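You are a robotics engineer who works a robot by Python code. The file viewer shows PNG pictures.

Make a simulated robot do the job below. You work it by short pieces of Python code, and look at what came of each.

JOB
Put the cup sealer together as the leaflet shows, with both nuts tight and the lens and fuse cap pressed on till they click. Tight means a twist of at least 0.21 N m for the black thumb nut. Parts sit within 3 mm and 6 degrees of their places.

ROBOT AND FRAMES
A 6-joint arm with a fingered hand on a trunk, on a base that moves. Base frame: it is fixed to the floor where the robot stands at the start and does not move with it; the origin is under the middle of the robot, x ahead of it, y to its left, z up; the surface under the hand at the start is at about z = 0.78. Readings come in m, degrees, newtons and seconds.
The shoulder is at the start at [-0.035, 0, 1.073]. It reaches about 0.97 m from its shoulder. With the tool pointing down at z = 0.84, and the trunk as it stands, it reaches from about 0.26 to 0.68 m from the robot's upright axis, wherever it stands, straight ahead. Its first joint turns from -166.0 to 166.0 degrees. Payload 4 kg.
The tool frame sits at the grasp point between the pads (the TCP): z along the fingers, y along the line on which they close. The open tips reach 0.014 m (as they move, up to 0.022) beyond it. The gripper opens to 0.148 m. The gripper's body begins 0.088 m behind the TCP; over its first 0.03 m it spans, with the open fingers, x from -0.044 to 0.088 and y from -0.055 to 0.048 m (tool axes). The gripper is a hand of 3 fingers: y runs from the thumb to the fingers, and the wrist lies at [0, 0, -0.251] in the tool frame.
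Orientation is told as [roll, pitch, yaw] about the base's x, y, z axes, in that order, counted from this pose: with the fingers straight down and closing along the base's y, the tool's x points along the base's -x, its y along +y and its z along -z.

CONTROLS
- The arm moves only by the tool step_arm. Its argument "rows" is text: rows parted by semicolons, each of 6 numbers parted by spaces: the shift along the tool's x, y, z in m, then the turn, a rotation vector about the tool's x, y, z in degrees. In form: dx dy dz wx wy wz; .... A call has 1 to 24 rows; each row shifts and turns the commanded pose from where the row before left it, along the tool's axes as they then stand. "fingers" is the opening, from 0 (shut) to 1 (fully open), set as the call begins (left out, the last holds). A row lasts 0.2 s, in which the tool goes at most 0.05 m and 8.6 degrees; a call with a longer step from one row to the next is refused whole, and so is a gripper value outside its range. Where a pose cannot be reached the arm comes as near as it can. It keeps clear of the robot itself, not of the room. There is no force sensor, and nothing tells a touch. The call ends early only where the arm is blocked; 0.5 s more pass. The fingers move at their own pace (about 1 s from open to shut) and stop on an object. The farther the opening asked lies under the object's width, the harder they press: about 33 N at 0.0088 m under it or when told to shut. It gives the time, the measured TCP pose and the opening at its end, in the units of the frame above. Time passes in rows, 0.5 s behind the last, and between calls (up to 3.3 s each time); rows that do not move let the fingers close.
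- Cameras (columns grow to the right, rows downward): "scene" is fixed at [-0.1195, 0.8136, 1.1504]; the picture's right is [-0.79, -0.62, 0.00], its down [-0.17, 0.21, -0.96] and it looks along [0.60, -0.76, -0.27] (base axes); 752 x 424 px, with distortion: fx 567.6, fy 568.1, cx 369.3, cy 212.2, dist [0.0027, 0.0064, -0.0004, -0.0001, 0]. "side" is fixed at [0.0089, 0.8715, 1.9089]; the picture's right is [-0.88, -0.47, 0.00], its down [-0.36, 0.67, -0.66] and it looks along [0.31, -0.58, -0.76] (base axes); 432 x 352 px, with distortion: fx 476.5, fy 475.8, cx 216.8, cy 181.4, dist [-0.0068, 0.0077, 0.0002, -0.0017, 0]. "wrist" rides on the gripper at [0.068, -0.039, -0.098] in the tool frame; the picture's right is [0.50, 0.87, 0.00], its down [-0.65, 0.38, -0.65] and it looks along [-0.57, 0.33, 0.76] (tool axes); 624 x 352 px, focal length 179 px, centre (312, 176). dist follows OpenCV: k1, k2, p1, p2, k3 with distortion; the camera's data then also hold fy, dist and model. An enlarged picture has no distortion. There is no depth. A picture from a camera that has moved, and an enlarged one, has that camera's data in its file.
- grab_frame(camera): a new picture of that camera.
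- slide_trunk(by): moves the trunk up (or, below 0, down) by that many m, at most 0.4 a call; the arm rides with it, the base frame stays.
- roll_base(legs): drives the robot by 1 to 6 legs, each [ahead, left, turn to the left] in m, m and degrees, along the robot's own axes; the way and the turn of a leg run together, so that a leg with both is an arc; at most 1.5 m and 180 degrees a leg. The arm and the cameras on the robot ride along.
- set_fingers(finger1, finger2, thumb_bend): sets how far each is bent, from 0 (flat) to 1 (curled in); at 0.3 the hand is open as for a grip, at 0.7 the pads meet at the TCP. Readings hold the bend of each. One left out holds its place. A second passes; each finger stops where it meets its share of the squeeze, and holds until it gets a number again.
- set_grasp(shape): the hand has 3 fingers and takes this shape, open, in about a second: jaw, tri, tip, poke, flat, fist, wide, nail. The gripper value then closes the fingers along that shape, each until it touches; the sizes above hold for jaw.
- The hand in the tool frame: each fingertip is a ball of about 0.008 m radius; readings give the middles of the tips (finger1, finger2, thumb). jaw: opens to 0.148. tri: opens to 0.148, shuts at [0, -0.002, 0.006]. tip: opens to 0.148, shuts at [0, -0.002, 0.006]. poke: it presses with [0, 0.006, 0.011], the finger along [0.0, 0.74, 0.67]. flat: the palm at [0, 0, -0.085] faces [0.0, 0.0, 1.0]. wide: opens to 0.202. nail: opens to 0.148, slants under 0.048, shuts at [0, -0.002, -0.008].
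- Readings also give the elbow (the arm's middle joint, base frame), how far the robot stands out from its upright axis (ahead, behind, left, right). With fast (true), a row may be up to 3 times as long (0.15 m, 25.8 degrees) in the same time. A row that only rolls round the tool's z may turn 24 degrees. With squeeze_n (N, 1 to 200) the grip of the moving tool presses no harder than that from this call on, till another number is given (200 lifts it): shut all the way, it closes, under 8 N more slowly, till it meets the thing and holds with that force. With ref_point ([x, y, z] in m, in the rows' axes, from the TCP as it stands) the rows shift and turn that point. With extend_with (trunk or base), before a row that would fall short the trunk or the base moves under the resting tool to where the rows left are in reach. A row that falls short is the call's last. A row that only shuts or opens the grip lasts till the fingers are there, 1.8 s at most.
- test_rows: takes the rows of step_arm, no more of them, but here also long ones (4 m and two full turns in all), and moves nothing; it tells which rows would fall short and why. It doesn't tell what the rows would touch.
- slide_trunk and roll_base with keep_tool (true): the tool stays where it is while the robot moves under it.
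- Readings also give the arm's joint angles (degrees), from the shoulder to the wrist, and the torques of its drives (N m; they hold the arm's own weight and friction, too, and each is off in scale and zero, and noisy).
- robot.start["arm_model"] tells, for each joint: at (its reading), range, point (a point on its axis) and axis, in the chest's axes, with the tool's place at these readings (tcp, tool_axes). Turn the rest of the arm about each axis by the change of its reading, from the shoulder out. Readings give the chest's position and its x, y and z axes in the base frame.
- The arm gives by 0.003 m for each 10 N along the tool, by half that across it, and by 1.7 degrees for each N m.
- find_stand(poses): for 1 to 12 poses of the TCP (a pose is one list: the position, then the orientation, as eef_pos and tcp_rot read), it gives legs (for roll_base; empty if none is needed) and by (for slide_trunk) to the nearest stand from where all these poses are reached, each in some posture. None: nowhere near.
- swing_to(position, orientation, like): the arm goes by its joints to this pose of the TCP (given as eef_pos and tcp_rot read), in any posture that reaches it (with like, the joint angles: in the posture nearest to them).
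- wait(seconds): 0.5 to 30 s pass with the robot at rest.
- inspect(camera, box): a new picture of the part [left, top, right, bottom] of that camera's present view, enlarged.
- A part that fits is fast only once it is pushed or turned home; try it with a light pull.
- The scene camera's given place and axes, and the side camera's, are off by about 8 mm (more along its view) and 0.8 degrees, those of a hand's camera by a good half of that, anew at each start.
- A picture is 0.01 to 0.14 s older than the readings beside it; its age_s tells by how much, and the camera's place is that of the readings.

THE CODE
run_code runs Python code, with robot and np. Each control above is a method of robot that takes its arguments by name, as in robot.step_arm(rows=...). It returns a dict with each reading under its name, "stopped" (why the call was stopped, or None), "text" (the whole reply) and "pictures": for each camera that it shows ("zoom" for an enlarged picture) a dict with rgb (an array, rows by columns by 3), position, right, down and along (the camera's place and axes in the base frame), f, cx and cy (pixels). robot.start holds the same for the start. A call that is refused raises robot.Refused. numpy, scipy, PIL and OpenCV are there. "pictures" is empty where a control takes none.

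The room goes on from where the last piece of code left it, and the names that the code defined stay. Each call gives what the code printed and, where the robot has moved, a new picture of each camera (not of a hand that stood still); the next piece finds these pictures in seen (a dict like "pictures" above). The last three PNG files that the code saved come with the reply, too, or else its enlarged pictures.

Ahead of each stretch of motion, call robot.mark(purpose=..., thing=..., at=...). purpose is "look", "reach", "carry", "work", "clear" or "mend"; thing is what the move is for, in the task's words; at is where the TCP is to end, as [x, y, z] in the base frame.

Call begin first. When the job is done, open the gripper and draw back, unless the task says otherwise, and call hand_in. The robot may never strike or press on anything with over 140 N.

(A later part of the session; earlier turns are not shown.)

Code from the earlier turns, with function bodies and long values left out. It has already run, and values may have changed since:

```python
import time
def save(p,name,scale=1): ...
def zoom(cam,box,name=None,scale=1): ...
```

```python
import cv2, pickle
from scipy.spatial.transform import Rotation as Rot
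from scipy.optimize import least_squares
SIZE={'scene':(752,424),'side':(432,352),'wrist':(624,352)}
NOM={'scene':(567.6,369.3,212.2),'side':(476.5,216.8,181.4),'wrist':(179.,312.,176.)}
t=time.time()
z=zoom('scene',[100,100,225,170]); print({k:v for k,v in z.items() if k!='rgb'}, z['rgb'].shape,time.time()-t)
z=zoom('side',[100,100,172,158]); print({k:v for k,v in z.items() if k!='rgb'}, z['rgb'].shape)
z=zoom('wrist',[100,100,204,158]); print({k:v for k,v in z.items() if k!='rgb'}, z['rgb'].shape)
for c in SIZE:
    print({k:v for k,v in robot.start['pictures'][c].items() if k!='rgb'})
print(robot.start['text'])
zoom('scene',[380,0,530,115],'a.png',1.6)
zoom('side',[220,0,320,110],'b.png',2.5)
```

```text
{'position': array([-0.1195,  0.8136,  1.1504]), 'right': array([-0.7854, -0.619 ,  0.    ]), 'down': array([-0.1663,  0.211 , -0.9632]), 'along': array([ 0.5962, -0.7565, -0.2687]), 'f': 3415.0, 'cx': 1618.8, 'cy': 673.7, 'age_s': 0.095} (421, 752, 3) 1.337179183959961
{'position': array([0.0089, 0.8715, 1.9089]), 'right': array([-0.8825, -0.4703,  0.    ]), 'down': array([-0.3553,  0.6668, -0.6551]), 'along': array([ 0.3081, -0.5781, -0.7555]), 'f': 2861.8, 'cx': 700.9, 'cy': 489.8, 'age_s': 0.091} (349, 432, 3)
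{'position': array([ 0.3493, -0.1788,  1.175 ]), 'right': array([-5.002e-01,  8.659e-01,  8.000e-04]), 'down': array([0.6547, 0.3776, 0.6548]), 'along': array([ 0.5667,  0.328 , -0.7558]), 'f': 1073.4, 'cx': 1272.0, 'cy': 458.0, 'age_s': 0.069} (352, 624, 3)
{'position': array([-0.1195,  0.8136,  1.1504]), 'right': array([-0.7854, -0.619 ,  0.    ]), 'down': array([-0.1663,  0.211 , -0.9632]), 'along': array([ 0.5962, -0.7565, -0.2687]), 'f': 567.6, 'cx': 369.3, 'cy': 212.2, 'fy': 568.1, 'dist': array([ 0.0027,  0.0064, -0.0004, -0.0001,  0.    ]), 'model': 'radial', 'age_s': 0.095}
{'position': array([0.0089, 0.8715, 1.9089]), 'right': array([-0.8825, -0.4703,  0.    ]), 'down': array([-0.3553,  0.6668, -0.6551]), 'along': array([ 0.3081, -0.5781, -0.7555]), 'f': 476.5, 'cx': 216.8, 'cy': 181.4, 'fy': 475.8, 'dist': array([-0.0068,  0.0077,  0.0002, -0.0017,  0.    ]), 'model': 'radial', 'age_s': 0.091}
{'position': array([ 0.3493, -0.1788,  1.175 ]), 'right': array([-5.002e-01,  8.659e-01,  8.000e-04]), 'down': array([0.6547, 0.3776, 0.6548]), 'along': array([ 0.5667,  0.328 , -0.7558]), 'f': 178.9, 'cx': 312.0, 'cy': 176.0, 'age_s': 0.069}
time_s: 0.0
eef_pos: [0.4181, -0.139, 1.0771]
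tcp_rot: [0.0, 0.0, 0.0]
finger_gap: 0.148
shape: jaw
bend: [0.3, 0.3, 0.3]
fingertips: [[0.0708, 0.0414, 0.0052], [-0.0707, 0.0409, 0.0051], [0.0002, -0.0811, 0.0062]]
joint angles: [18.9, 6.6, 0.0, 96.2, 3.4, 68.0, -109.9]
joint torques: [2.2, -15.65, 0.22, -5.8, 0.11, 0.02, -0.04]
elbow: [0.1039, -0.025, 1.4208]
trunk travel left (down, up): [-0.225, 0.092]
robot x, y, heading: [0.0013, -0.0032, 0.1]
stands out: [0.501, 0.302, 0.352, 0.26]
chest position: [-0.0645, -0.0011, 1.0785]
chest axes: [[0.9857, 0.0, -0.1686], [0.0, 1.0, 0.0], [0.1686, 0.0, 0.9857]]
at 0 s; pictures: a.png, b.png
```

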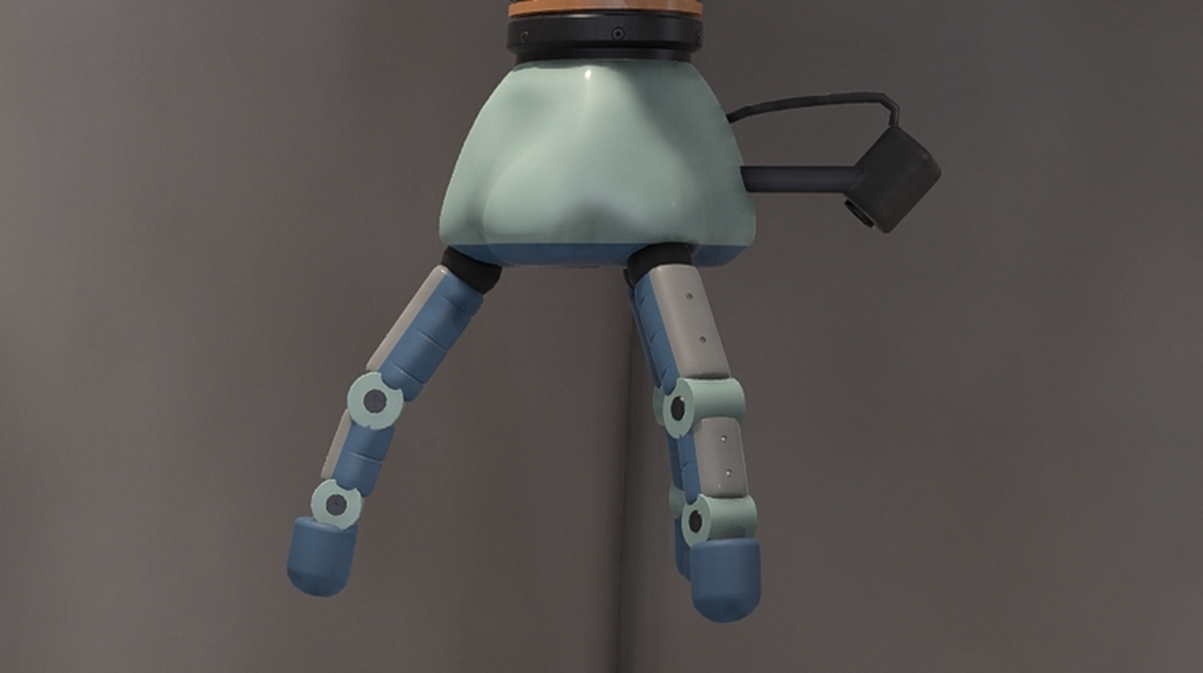

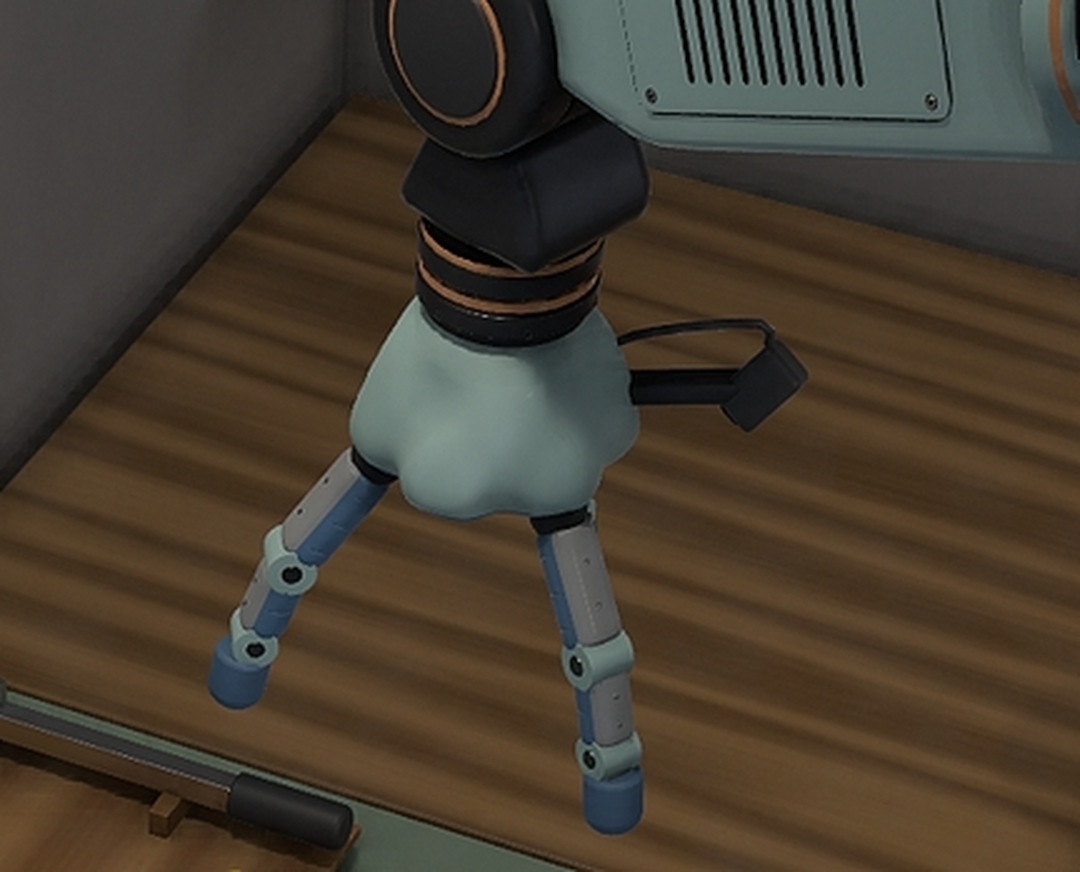

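```python
lib = r'''
import cv2, pickle, os, time, numpy as np
from PIL import Image, ImageDraw
from scipy.spatial.transform import Rotation as Rot
from scipy.optimize import least_squares
from scipy import ndimage as ndi
np.set_printoptions(precision=4,suppress=True,linewidth=160)
SIZE={'scene':(752,424),'side':(432,352),'wrist':(624,352)}
NOM={'scene':(567.6,369.3,212.2),'side':(476.5,216.8,181.4),'wrist':(178.9,312.,176.)}
R0=np.diag([-1.,1.,-1.])
def rpy2R(r): return Rot.from_euler('xyz',r,degrees=True).as_matrix()@R0
def R2rpy(R): return Rot.from_matrix(R@R0.T).as_euler('xyz',degrees=True)
def Rz(d): return Rot.from_euler('z',d,degrees=True).as_matrix()
def Ry(d): return Rot.from_euler('y',d,degrees=True).as_matrix()
def Rx(d): return Rot.from_euler('x',d,degrees=True).as_matrix()
def orth(R):
    U,_,V=np.linalg.svd(R); return U@V
def A(*a): return np.array(a,float)
def mkpic(z,cam):
    return dict(rgb=z['rgb'],cam=cam,p=np.array(z['position'],float),R=orth(np.c_[z['right'],z['down'],z['along']]),f=z['f'],cx=z['cx'],cy=z['cy'],st=dict(LAST))
def grab(cam,box):
    box=[int(round(b)) for b in box]
    W,H=SIZE[cam]
    box=[max(0,box[0]),max(0,box[1]),min(W,box[2]),min(H,box[3])]
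    return mkpic(robot.inspect(camera=cam,box=box)['pictures']['zoom'],cam)
def mosaic(cam,box,k=6):
    W,H=SIZE[cam]; tw,th=W//k,H//k
    l,t,r,b=[int(round(x)) for x in box]
    l=max(l,0);t=max(t,0);r=min(r,W);b=min(b,H)
    nx=max(1,int(np.ceil((r-l-3)/(tw-3)))); ny=max(1,int(np.ceil((b-t-3)/(th-3))))
    xs=np.linspace(l,r-tw,nx) if nx>1 else [min(max((l+r-tw)/2,0),W-tw)]
    ys=np.linspace(t,b-th,ny) if ny>1 else [min(max((t+b-th)/2,0),H-th)]
    f,cx,cy=NOM[cam]; F=f*k; CX=(cx-l)*k; CY=(cy-t)*k
    acc=np.zeros(((b-t)*k,(r-l)*k,3),np.float32); wsum=np.zeros(acc.shape[:2],np.float32)
    for y in ys:
        for x in xs:
            x=int(round(x));y=int(round(y))
            z=grab(cam,[x,y,x+tw,y+th]); s=F/z['f']
            M=np.array([[s,0,CX-0.5+s*(0.5-z['cx'])],[0,s,CY-0.5+s*(0.5-z['cy'])]])
            h,w=z['rgb'].shape[:2]
            wt=np.minimum.outer(np.minimum(np.arange(h)+.2,np.arange(h)[::-1]+.2),np.minimum(np.arange(w)+.2,np.arange(w)[::-1]+.2)).clip(0,12).astype(np.float32)
            ww=cv2.warpAffine(wt,M,acc.shape[1::-1])
            im=cv2.warpAffine(z['rgb'].astype(np.float32),M,acc.shape[1::-1],flags=cv2.INTER_CUBIC,borderMode=cv2.BORDER_REPLICATE)
            acc+=im*ww[...,None]; wsum+=ww
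    z=dict(z); z.update(rgb=(acc/np.maximum(wsum,1e-6)[...,None]).clip(0,255).astype(np.uint8),f=F,cx=CX,cy=CY)
    return z
# camera corrections: 6-vectors in the camera's own axes (shift m, rotvec rad)
def campose(P,cal=None):
    c=(cal or CAL)[P['cam']]
    return P['p']+P['R']@c[:3], P['R']@Rot.from_rotvec(c[3:6]).as_matrix()
def proj(P,X,cal=None):
    p,R=campose(P,cal); q=(np.asarray(X,float)-p)@R
    return np.stack([P['cx']+P['f']*q[...,0]/q[...,2],P['cy']+P['f']*q[...,1]/q[...,2]],-1)
def ray(P,uv):
    p,R=campose(P); d=R@A((uv[0]-P['cx'])/P['f'],(uv[1]-P['cy'])/P['f'],1); return p,d/np.linalg.norm(d)
def onz(P,uv,z):
    p,d=ray(P,uv); return p+d*(z-p[2])/d[2]
def tri(*obs):
    M=np.zeros((3,3));b=np.zeros(3);rs=[ray(P,uv) for P,uv in obs]
    for p,d in rs:
        Q=np.eye(3)-np.outer(d,d);M+=Q;b+=Q@p
    X=np.linalg.solve(M,b)
    return X,[round(1000*np.linalg.norm(np.cross(X-p,d)),2) for p,d in rs]
def view(P,box=None,name='a.png',w=1200,lines=None,pts=None,gain=1.0,grid=True,ret=False):
    H,W=P['rgb'].shape[:2]
    if box is None: box=[0,0,W,H]
    l,t,r,b=[int(round(x)) for x in box]; s=min(w/(r-l),w*0.85/(b-t))
    M=np.array([[s,0,s*(0.5-l)-0.5],[0,s,s*(0.5-t)-0.5]])
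    im=cv2.warpAffine(P['rgb'] if s>=0.8 else cv2.GaussianBlur(P['rgb'],(0,0),0.4/s),M,(int((r-l)*s),int((b-t)*s)),flags=cv2.INTER_CUBIC)
    if gain!=1: im=(255*(im/255.)**(1/gain)).astype(np.uint8)
    im=np.ascontiguousarray(im)
    T=lambda uv:((np.asarray(uv)-[l,t])*s-0.5)
    if grid:
        st=[x for x in (5,10,20,50,100,200,500) if x*s>=55][0]
        for x in range(-(-l//st)*st,r,st):
            u=int(round((x-l)*s-.5)); cv2.line(im,(u,0),(u,8),(255,255,0),1); cv2.putText(im,str(x),(u+2,18),0,0.38,(255,255,0),1,cv2.LINE_AA)
            for y in range(-(-t//st)*st,b,st):
                v=int(round((y-t)*s-.5)); cv2.circle(im,(u,v),1,(255,255,0),-1)
        for y in range(-(-t//st)*st,b,st):
            v=int(round((y-t)*s-.5)); cv2.line(im,(0,v),(8,v),(255,255,0),1); cv2.putText(im,str(y),(10,v+4),0,0.38,(255,255,0),1,cv2.LINE_AA)
    for L in (lines or []):
        col=(255,0,255)
        if isinstance(L,tuple): L,col=L
        L=np.asarray(L); uv=T(proj(P,L) if L.shape[-1]==3 else L)
        if np.all(np.abs(uv)<2e4): cv2.polylines(im,[np.round(uv*16).astype(np.int32)],False,col,1,cv2.LINE_AA,4)
    for q in (pts if pts is not None else []):
        q=np.asarray(q,float); uv=T(proj(P,q) if len(q)==3 else q)
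        if np.all(np.abs(uv)<2e4): cv2.circle(im,tuple(int(x) for x in np.round(uv*16)),32,(0,255,255),1,cv2.LINE_AA,4)
    if ret: return im
    Image.fromarray(im).save(name)
def around(P,X,rad):
    uv=proj(P,X); p,R=campose(P); s=P['f']*rad/((X-p)@R[:,2]); return [uv[0]-s,uv[1]-s,uv[0]+s,uv[1]+s]
def sheet(ims,name,cols=2):
    h=max(i.shape[0] for i in ims);w=max(i.shape[1] for i in ims);rows=-(-len(ims)//cols)
    out=np.zeros((rows*h,cols*w,3),np.uint8)
    for k,i in enumerate(ims): out[k//cols*h:k//cols*h+i.shape[0],k%cols*w:k%cols*w+i.shape[1]]=i
    Image.fromarray(out).save(name)
def circ(c,r,n=(0,0,1),k=48,a0=0,a1=360):
    n=np.asarray(n,float);n=n/np.linalg.norm(n);u=np.cross(n,[0,1,0] if abs(n[1])<.9 else [1,0,0]);u/=np.linalg.norm(u);v=np.cross(n,u)
    a=np.radians(np.linspace(a0,a1,k+1));return np.asarray(c)+r*(np.outer(np.cos(a),u)+np.outer(np.sin(a),v))
'''
open('lib.py','w').write(lib); exec(lib)
LAST={k:v for k,v in robot.start.items() if k not in('pictures','text','arm_model')}
CAL={c:np.zeros(6) for c in SIZE}
PIC={}
t=time.time()
PIC['sc0']=mosaic('scene',[100,90,570,424]); print(time.time()-t)
view(PIC['sc0'],None,'a.png',1500)
```

```text
45.83927774429321
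at 0 s; pictures: a.png
```

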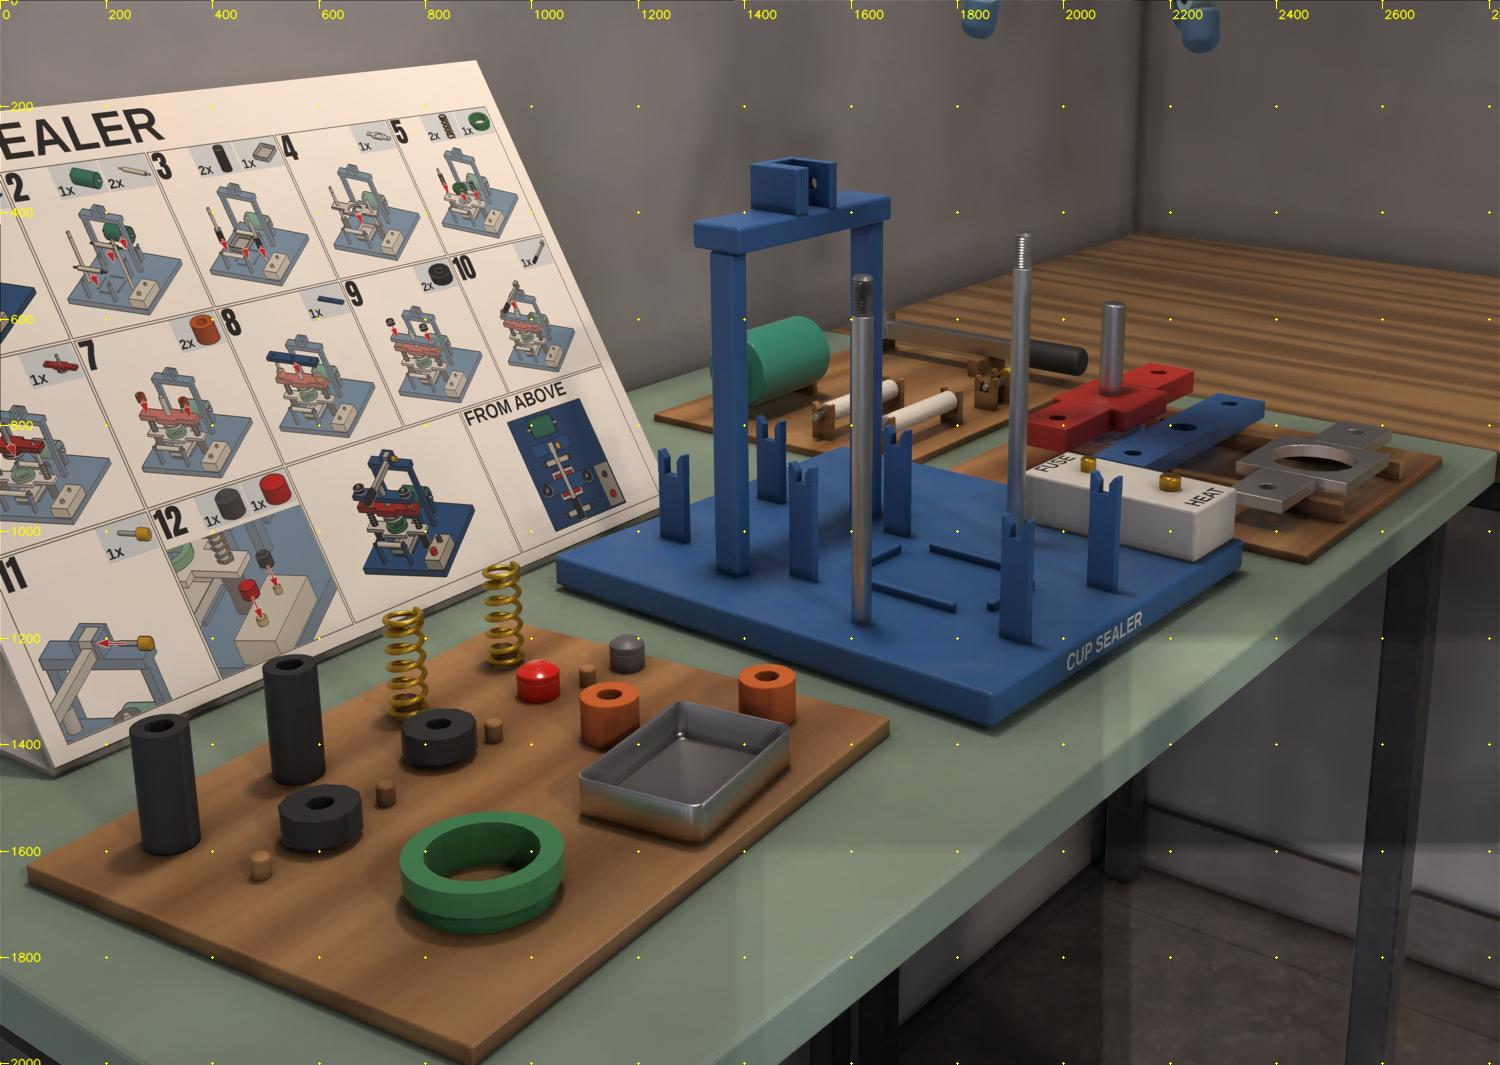

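```python
PIC['si0']=mosaic('side',[105,70,330,340])
PIC['w0']=mosaic('wrist',[170,0,530,235])
view(PIC['si0'],None,'a.png',1500);view(PIC['w0'],None,'b.png',1500)
```

```text
at 0 s; pictures: a.png, b.png
```

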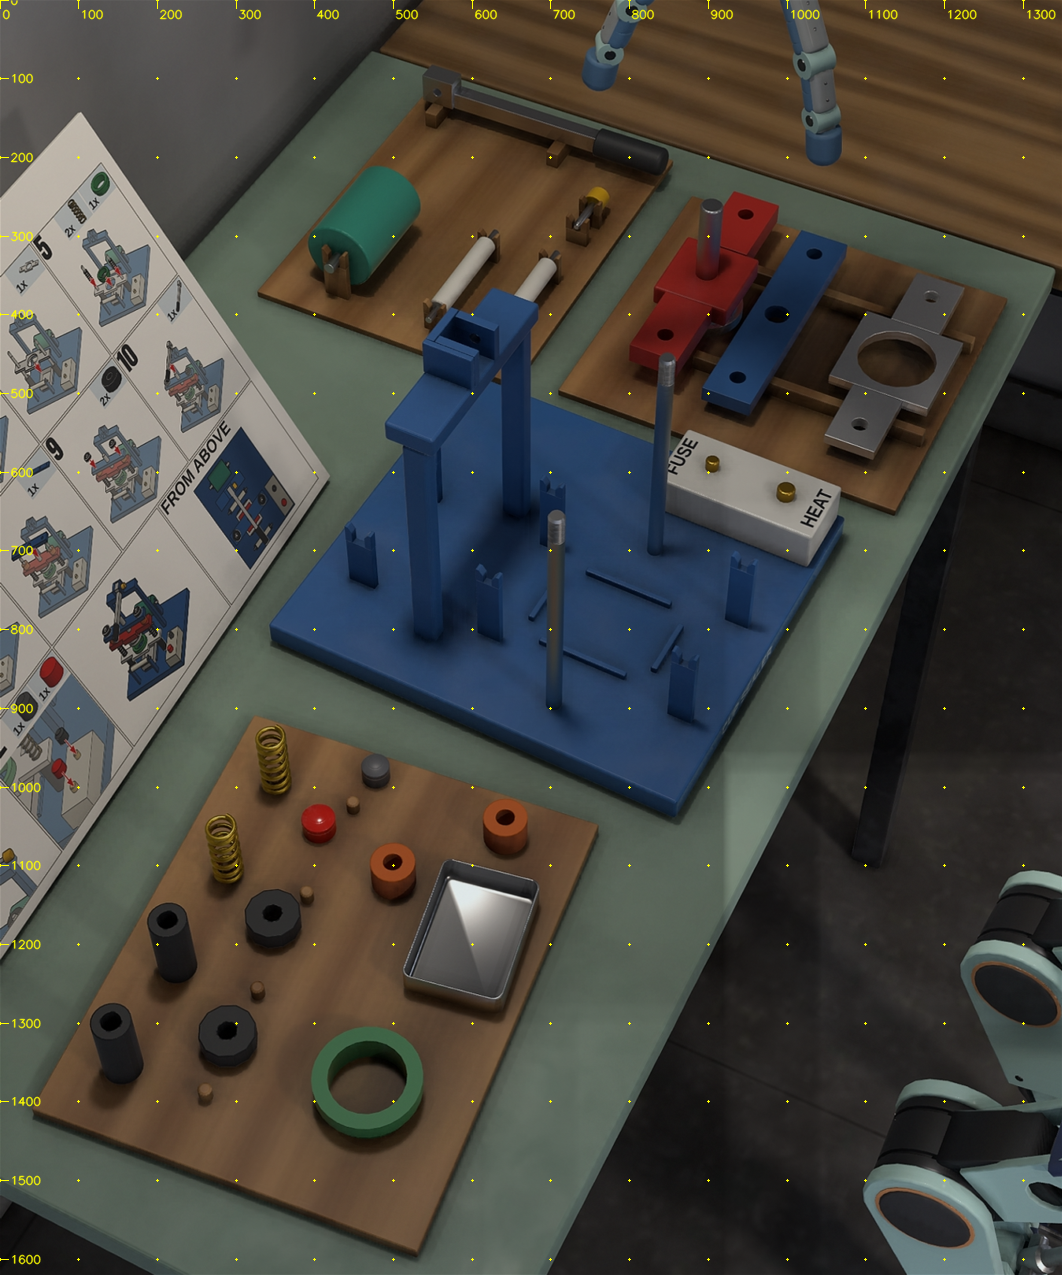

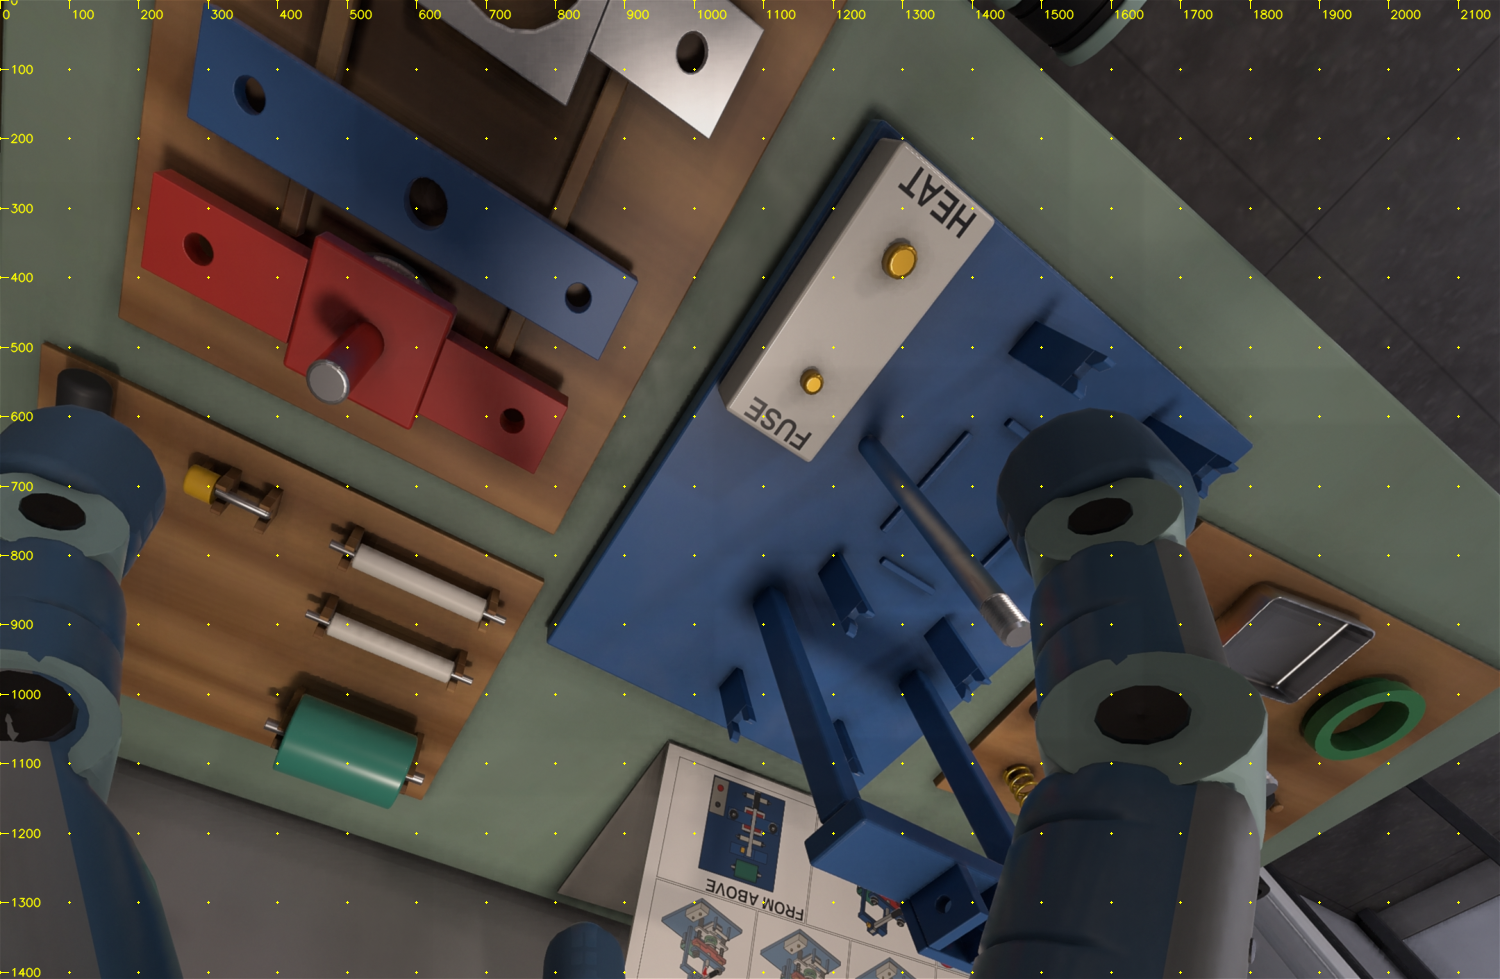

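```python
sc=dict(postL=(863,277),postR=(1023,235),postLb=(861,621),heat=(1170,479),fuse=(1088,460),redN=(1057,418),redF=(1158,372),stem=(1113,304),bluN=(1132,453),bluC=(1183,427),bluF=(1229,404),gryN=(1267,487),gryF=(1356,433),gryC=(1315,457),spA=(159,725),spB=(290,664),nutA=(320,803),nutB=(438,724),slA=(609,694),slB=(767,676),ring=(482,852),sprA=(403,617),sprB=(501,570),lens=(538,665),cap=(627,637),bBL=(557,560),bFL=(992,698),bFR=(1241,542),t1a=(27,870),t1b=(473,1048),t1c=(889,719),t2a=(654,413),t3a=(1307,555),t3b=(1441,457),leafT=(476,61),leafB=(660,497),f2=(980,20),f1=(1200,33))
si=dict(postL=(556,516),postR=(667,357),postLb=(554,706),heat=(786,488),fuse=(712,461),redN=(665,334),redF=(745,214),stem=(712,205),bluN=(737,377),bluC=(776,314),bluF=(814,254),gryN=(859,424),gryF=(931,297),gryC=(896,359),spA=(111,1021),spB=(167,920),nutA=(227,1030),nutB=(272,913),slA=(392,862),slB=(505,818),ring=(368,1077),sprA=(221,826),sprB=(270,737),lens=(318,818),cap=(375,764),bBL=(272,627),bFL=(678,805),bFR=(843,519),t1a=(34,1109),t1b=(418,1251),t1c=(598,825),t2a=(258,293),t3a=(895,510),t3b=(1006,298),leafT=(80,113),leafB=(329,478),f2=(599,74),f1=(824,149))
wr=dict(postR=(1016,632),heat=(902,262),fuse=(813,384),redN=(512,420),redF=(198,248),stem=(327,381),bluN=(578,297),bluC=(426,201),bluF=(250,95),gryN=(692,52),bFR=(881,122),bFL=(1252,446),t2a=(424,799),leafB=(668,743),ring=(1368,720))
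OBS=[]
for d,k,s in((sc,'sc0',2820/1500),(si,'si0',1620/1275),(wr,'w0',2160/1500)):
    for n,uv in d.items(): OBS.append((n,k,(np.array(uv)+.5)*s))
names=sorted(set(o[0] for o in OBS))
X={}
for n in names:
    X[n],e=tri(*[(PIC[k],uv) for m,k,uv in OBS if m==n])
tcp=np.array(LAST['eef_pos']);Rt=rpy2R(LAST['tcp_rot'])
known={'f1':tcp+Rt@LAST['fingertips'][0],'f2':tcp+Rt@LAST['fingertips'][1]}
cams=['scene','side','wrist']
def res(v):
    cal={c:v[6*i:6*i+6] for i,c in enumerate(cams)}; XX={n:v[18+3*i:21+3*i] for i,n in enumerate(names)}
    r=[(proj(PIC[k],XX[n],cal)-uv)/2. for n,k,uv in OBS]
    for c,s in zip(cams,(1,1,.55)): r.append(cal[c]/(s*A(.005,.005,.008,.008,.008,.008)))
    for n in known: r.append((XX[n]-known[n])/0.001)
    for a,b in (('postL','postR'),('redN','redF'),('bluN','bluF'),('gryN','gryF'),('spA','spB'),('nutA','nutB'),('slA','slB'),('bBL','bFL'),('bFL','bFR'),('t1a','t1b'),('t1b','t1c'),('t1c','t2a'),('t2a','t3a'),('t3a','t3b')): r.append([(XX[a][2]-XX[b][2])/.0003])
    r.append((XX['postL']-XX['postLb'])[:2]/.0003)
    return np.concatenate(r)
v=least_squares(res,np.concatenate([np.zeros(18)]+[X[n] for n in names]),loss='soft_l1',x_scale=0.001).x
CAL={c:v[6*i:6*i+6] for i,c in enumerate(cams)};print(CAL)
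X={n:v[18+3*i:21+3*i] for i,n in enumerate(names)}
for n in names: print(n,X[n],[np.round(proj(PIC[k],X[n])-uv,1).tolist() for m,k,uv in OBS if m==n])
print(known)
```

```text
{'scene': array([ 0.001 , -0.0005,  0.0086,  0.0003,  0.0124, -0.0003]), 'side': array([-0.0045,  0.0025,  0.004 ,  0.0025, -0.005 , -0.0017]), 'wrist': array([-0.002 , -0.003 , -0.0068,  0.0017,  0.0017, -0.0017])}
bBL [0.5753 0.1749 0.7957] [[0.3, -1.0], [-0.4, 0.9]]
bFL [0.2933 0.1751 0.7957] [[-0.4, -0.0], [-3.0, 0.0], [0.1, -4.1]]
bFR [ 0.2949 -0.0791  0.7957] [[0.3, 0.3], [-0.4, -0.8], [0.2, 0.1]]
bluC [ 0.408  -0.2243  0.8073] [[0.8, 0.4], [1.4, -0.3], [-0.1, 1.2]]
bluF [ 0.4103 -0.2943  0.8072] [[-0.7, -0.6], [-0.2, -0.3], [0.2, -0.5]]
bluN [ 0.4066 -0.1541  0.8072] [[0.4, 0.5], [-0.1, 0.0], [-0.2, 0.3]]
cap [0.4619 0.2364 0.8013] [[-0.6, 0.1], [1.2, -0.4]]
f1 [ 0.3464 -0.0975  1.0718] [[0.3, 0.3], [-2.5, -1.0]]
f2 [ 0.4899 -0.0978  1.0722] [[0.4, 0.1], [1.0, 0.3]]
fuse [ 0.3794 -0.0518  0.8341] [[-0.8, -0.2], [-0.6, -0.2], [0.2, -1.2]]
gryC [ 0.3169 -0.2251  0.8046] [[-1.0, 0.1], [2.1, -0.1]]
gryF [ 0.3195 -0.2961  0.803 ] [[-0.6, -0.4], [1.1, 0.3]]
gryN [ 0.3164 -0.1564  0.8031] [[0.1, 0.4], [0.6, -0.1], [-0.1, 0.2]]
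heat [ 0.3271 -0.0517  0.8337] [[-0.7, -1.1], [-0.7, 2.1], [-0.3, -1.1]]
leafB [0.6211 0.0409 0.7844] [[12.8, 3.1], [-7.4, -3.2], [1.1, 4.0]]
leafT [0.767  0.0489 1.0424] [[-0.4, 0.1], [0.6, -0.2]]
lens [0.4715 0.2848 0.8013] [[-0.8, 0.2], [1.8, -0.7]]
nutA [0.4434 0.4256 0.8002] [[0.0, -0.1], [0.0, 0.1]]
nutB [0.4615 0.3516 0.8002] [[-0.2, 0.2], [0.3, -0.3]]
postL [0.3902 0.1453 0.9714] [[-0.3, 0.7], [-0.2, 0.7]]
postLb [0.3902 0.1454 0.7979] [[0.5, 0.5], [-0.2, -2.1]]
postR [0.391  0.0048 0.9713] [[0.8, -2.0], [-0.8, 1.2], [-0.1, 0.2]]
redF [ 0.4671 -0.2974  0.8193] [[0.1, 0.6], [0.5, -0.2], [-0.1, 0.3]]
redN [ 0.4637 -0.1569  0.8193] [[-0.1, -0.7], [-0.5, 0.4], [0.0, -0.5]]
ring [0.36   0.4151 0.8034] [[0.8, -0.1], [0.0, 1.5], [-0.6, 2.5]]
slA [0.4167 0.2931 0.8057] [[-0.3, -0.0], [0.6, -0.2]]
slB [0.3741 0.2361 0.8057] [[-0.3, 0.2], [0.5, -0.3]]
spA [0.4866 0.4645 0.8358] [[0.1, 0.1], [-0.1, 0.0]]
spB [0.4951 0.3992 0.8357] [[-0.4, 0.0], [0.8, -0.4]]
sprA [0.5047 0.3329 0.8325] [[0.3, -0.1], [-0.6, 0.3]]
sprB [0.5134 0.2676 0.8328] [[0.1, -0.0], [-0.1, 0.1]]
stem [ 0.4654 -0.2276  0.8812] [[1.6, 0.0], [-0.8, 0.6], [-0.2, 0.6]]
t1a [0.5144 0.5088 0.7842] [[-0.1, -2.2], [0.5, 2.9]]
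t1b [0.2936 0.4783 0.7843] [[0.2, 0.7], [-0.7, -0.8]]
t1c [0.3308 0.2021 0.7843] [[0.1, 0.7], [-0.3, -0.7]]
t2a [ 0.7574 -0.0896  0.7843] [[-0.8, 0.8], [-0.1, -0.2], [-0.4, -2.0]]
t3a [ 0.2698 -0.1121  0.7843] [[-0.3, -0.4], [0.6, 0.3]]
t3b [ 0.2769 -0.34    0.7842] [[0.1, -1.3], [0.0, 0.8]]
{'f1': array([ 0.3473, -0.0976,  1.0719]), 'f2': array([ 0.4888, -0.0981,  1.072 ])}
at 0 s; pictures: none, as the robot has not moved
```

```python
view(PIC['sc0'],[1200,740,1800,1200],'a.png',1400,gain=1.5)
view(PIC['sc0'],[1700,820,2380,1260],'b.png',1400,gain=1.5)
view(PIC['sc0'],[1280,270,1720,640],'c.png',1300,gain=1.5)
```

```text
at 0 s; pictures: a.png, b.png, c.png
```

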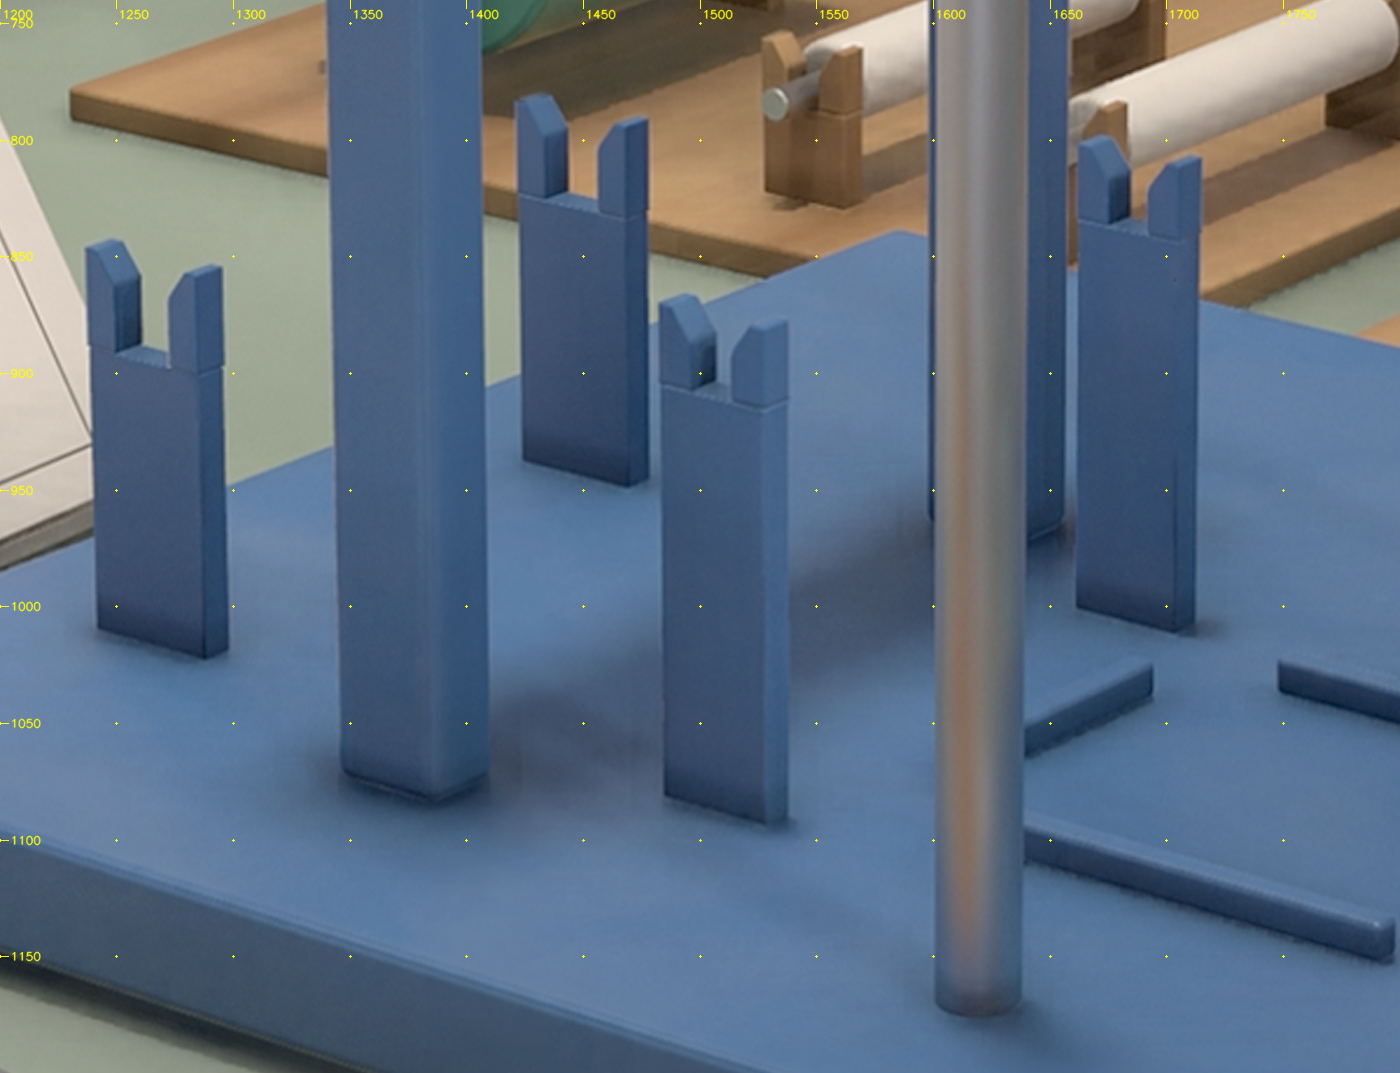

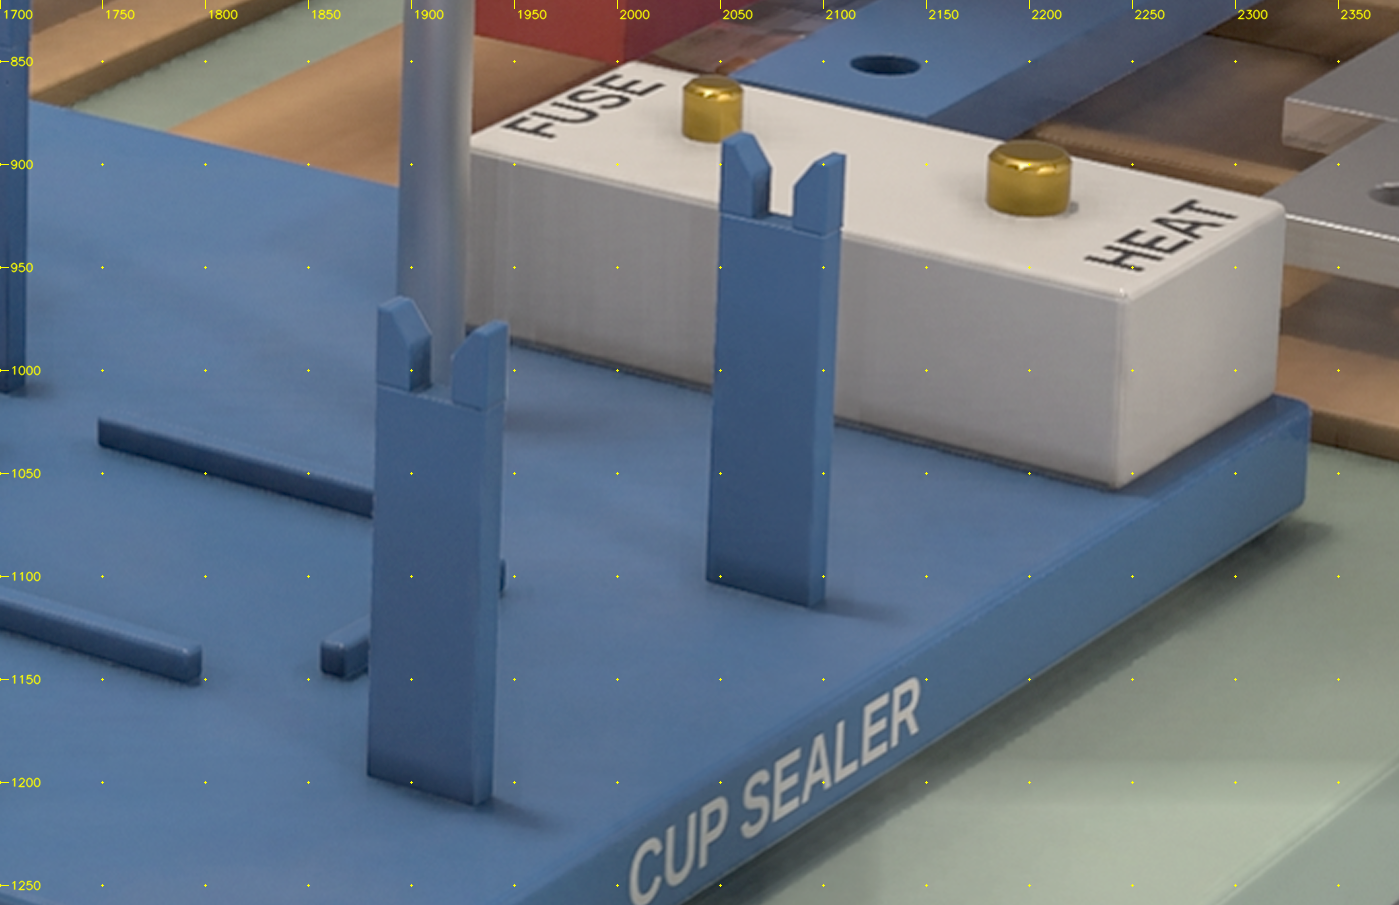

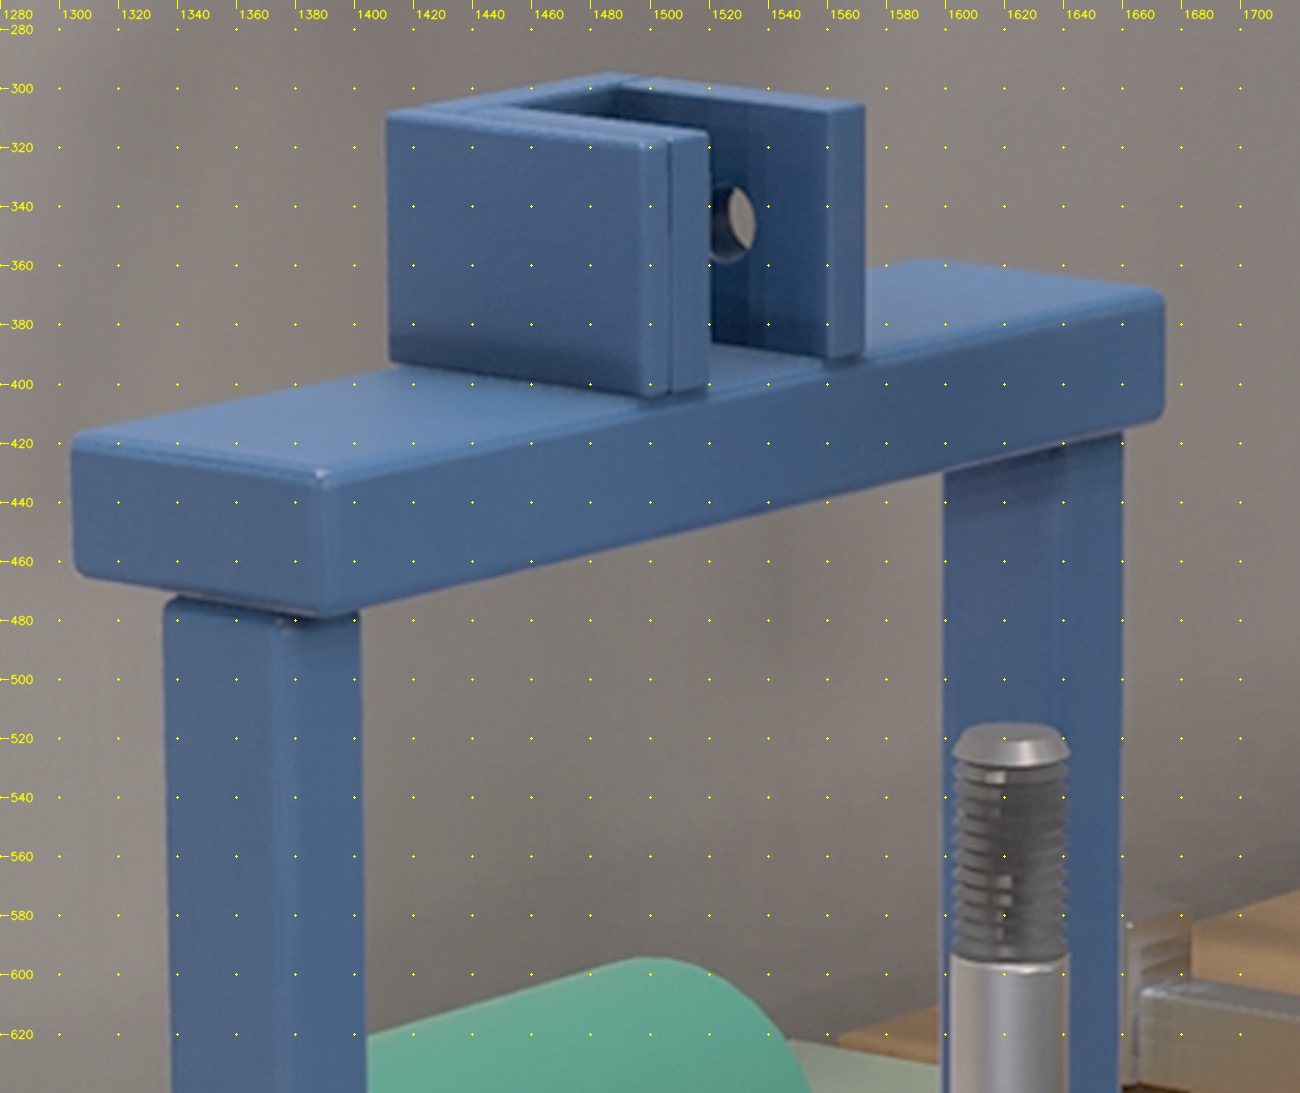

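```python
view(PIC['si0'],[400,560,980,960],'a.png',1450,gain=1.7)
view(PIC['si0'],[460,340,760,600],'b.png',1200,gain=1.7)
view(PIC['w0'],[1000,420,1820,1400],'c.png',1500,gain=1.7)
```

```text
at 0 s; pictures: a.png, b.png, c.png
```

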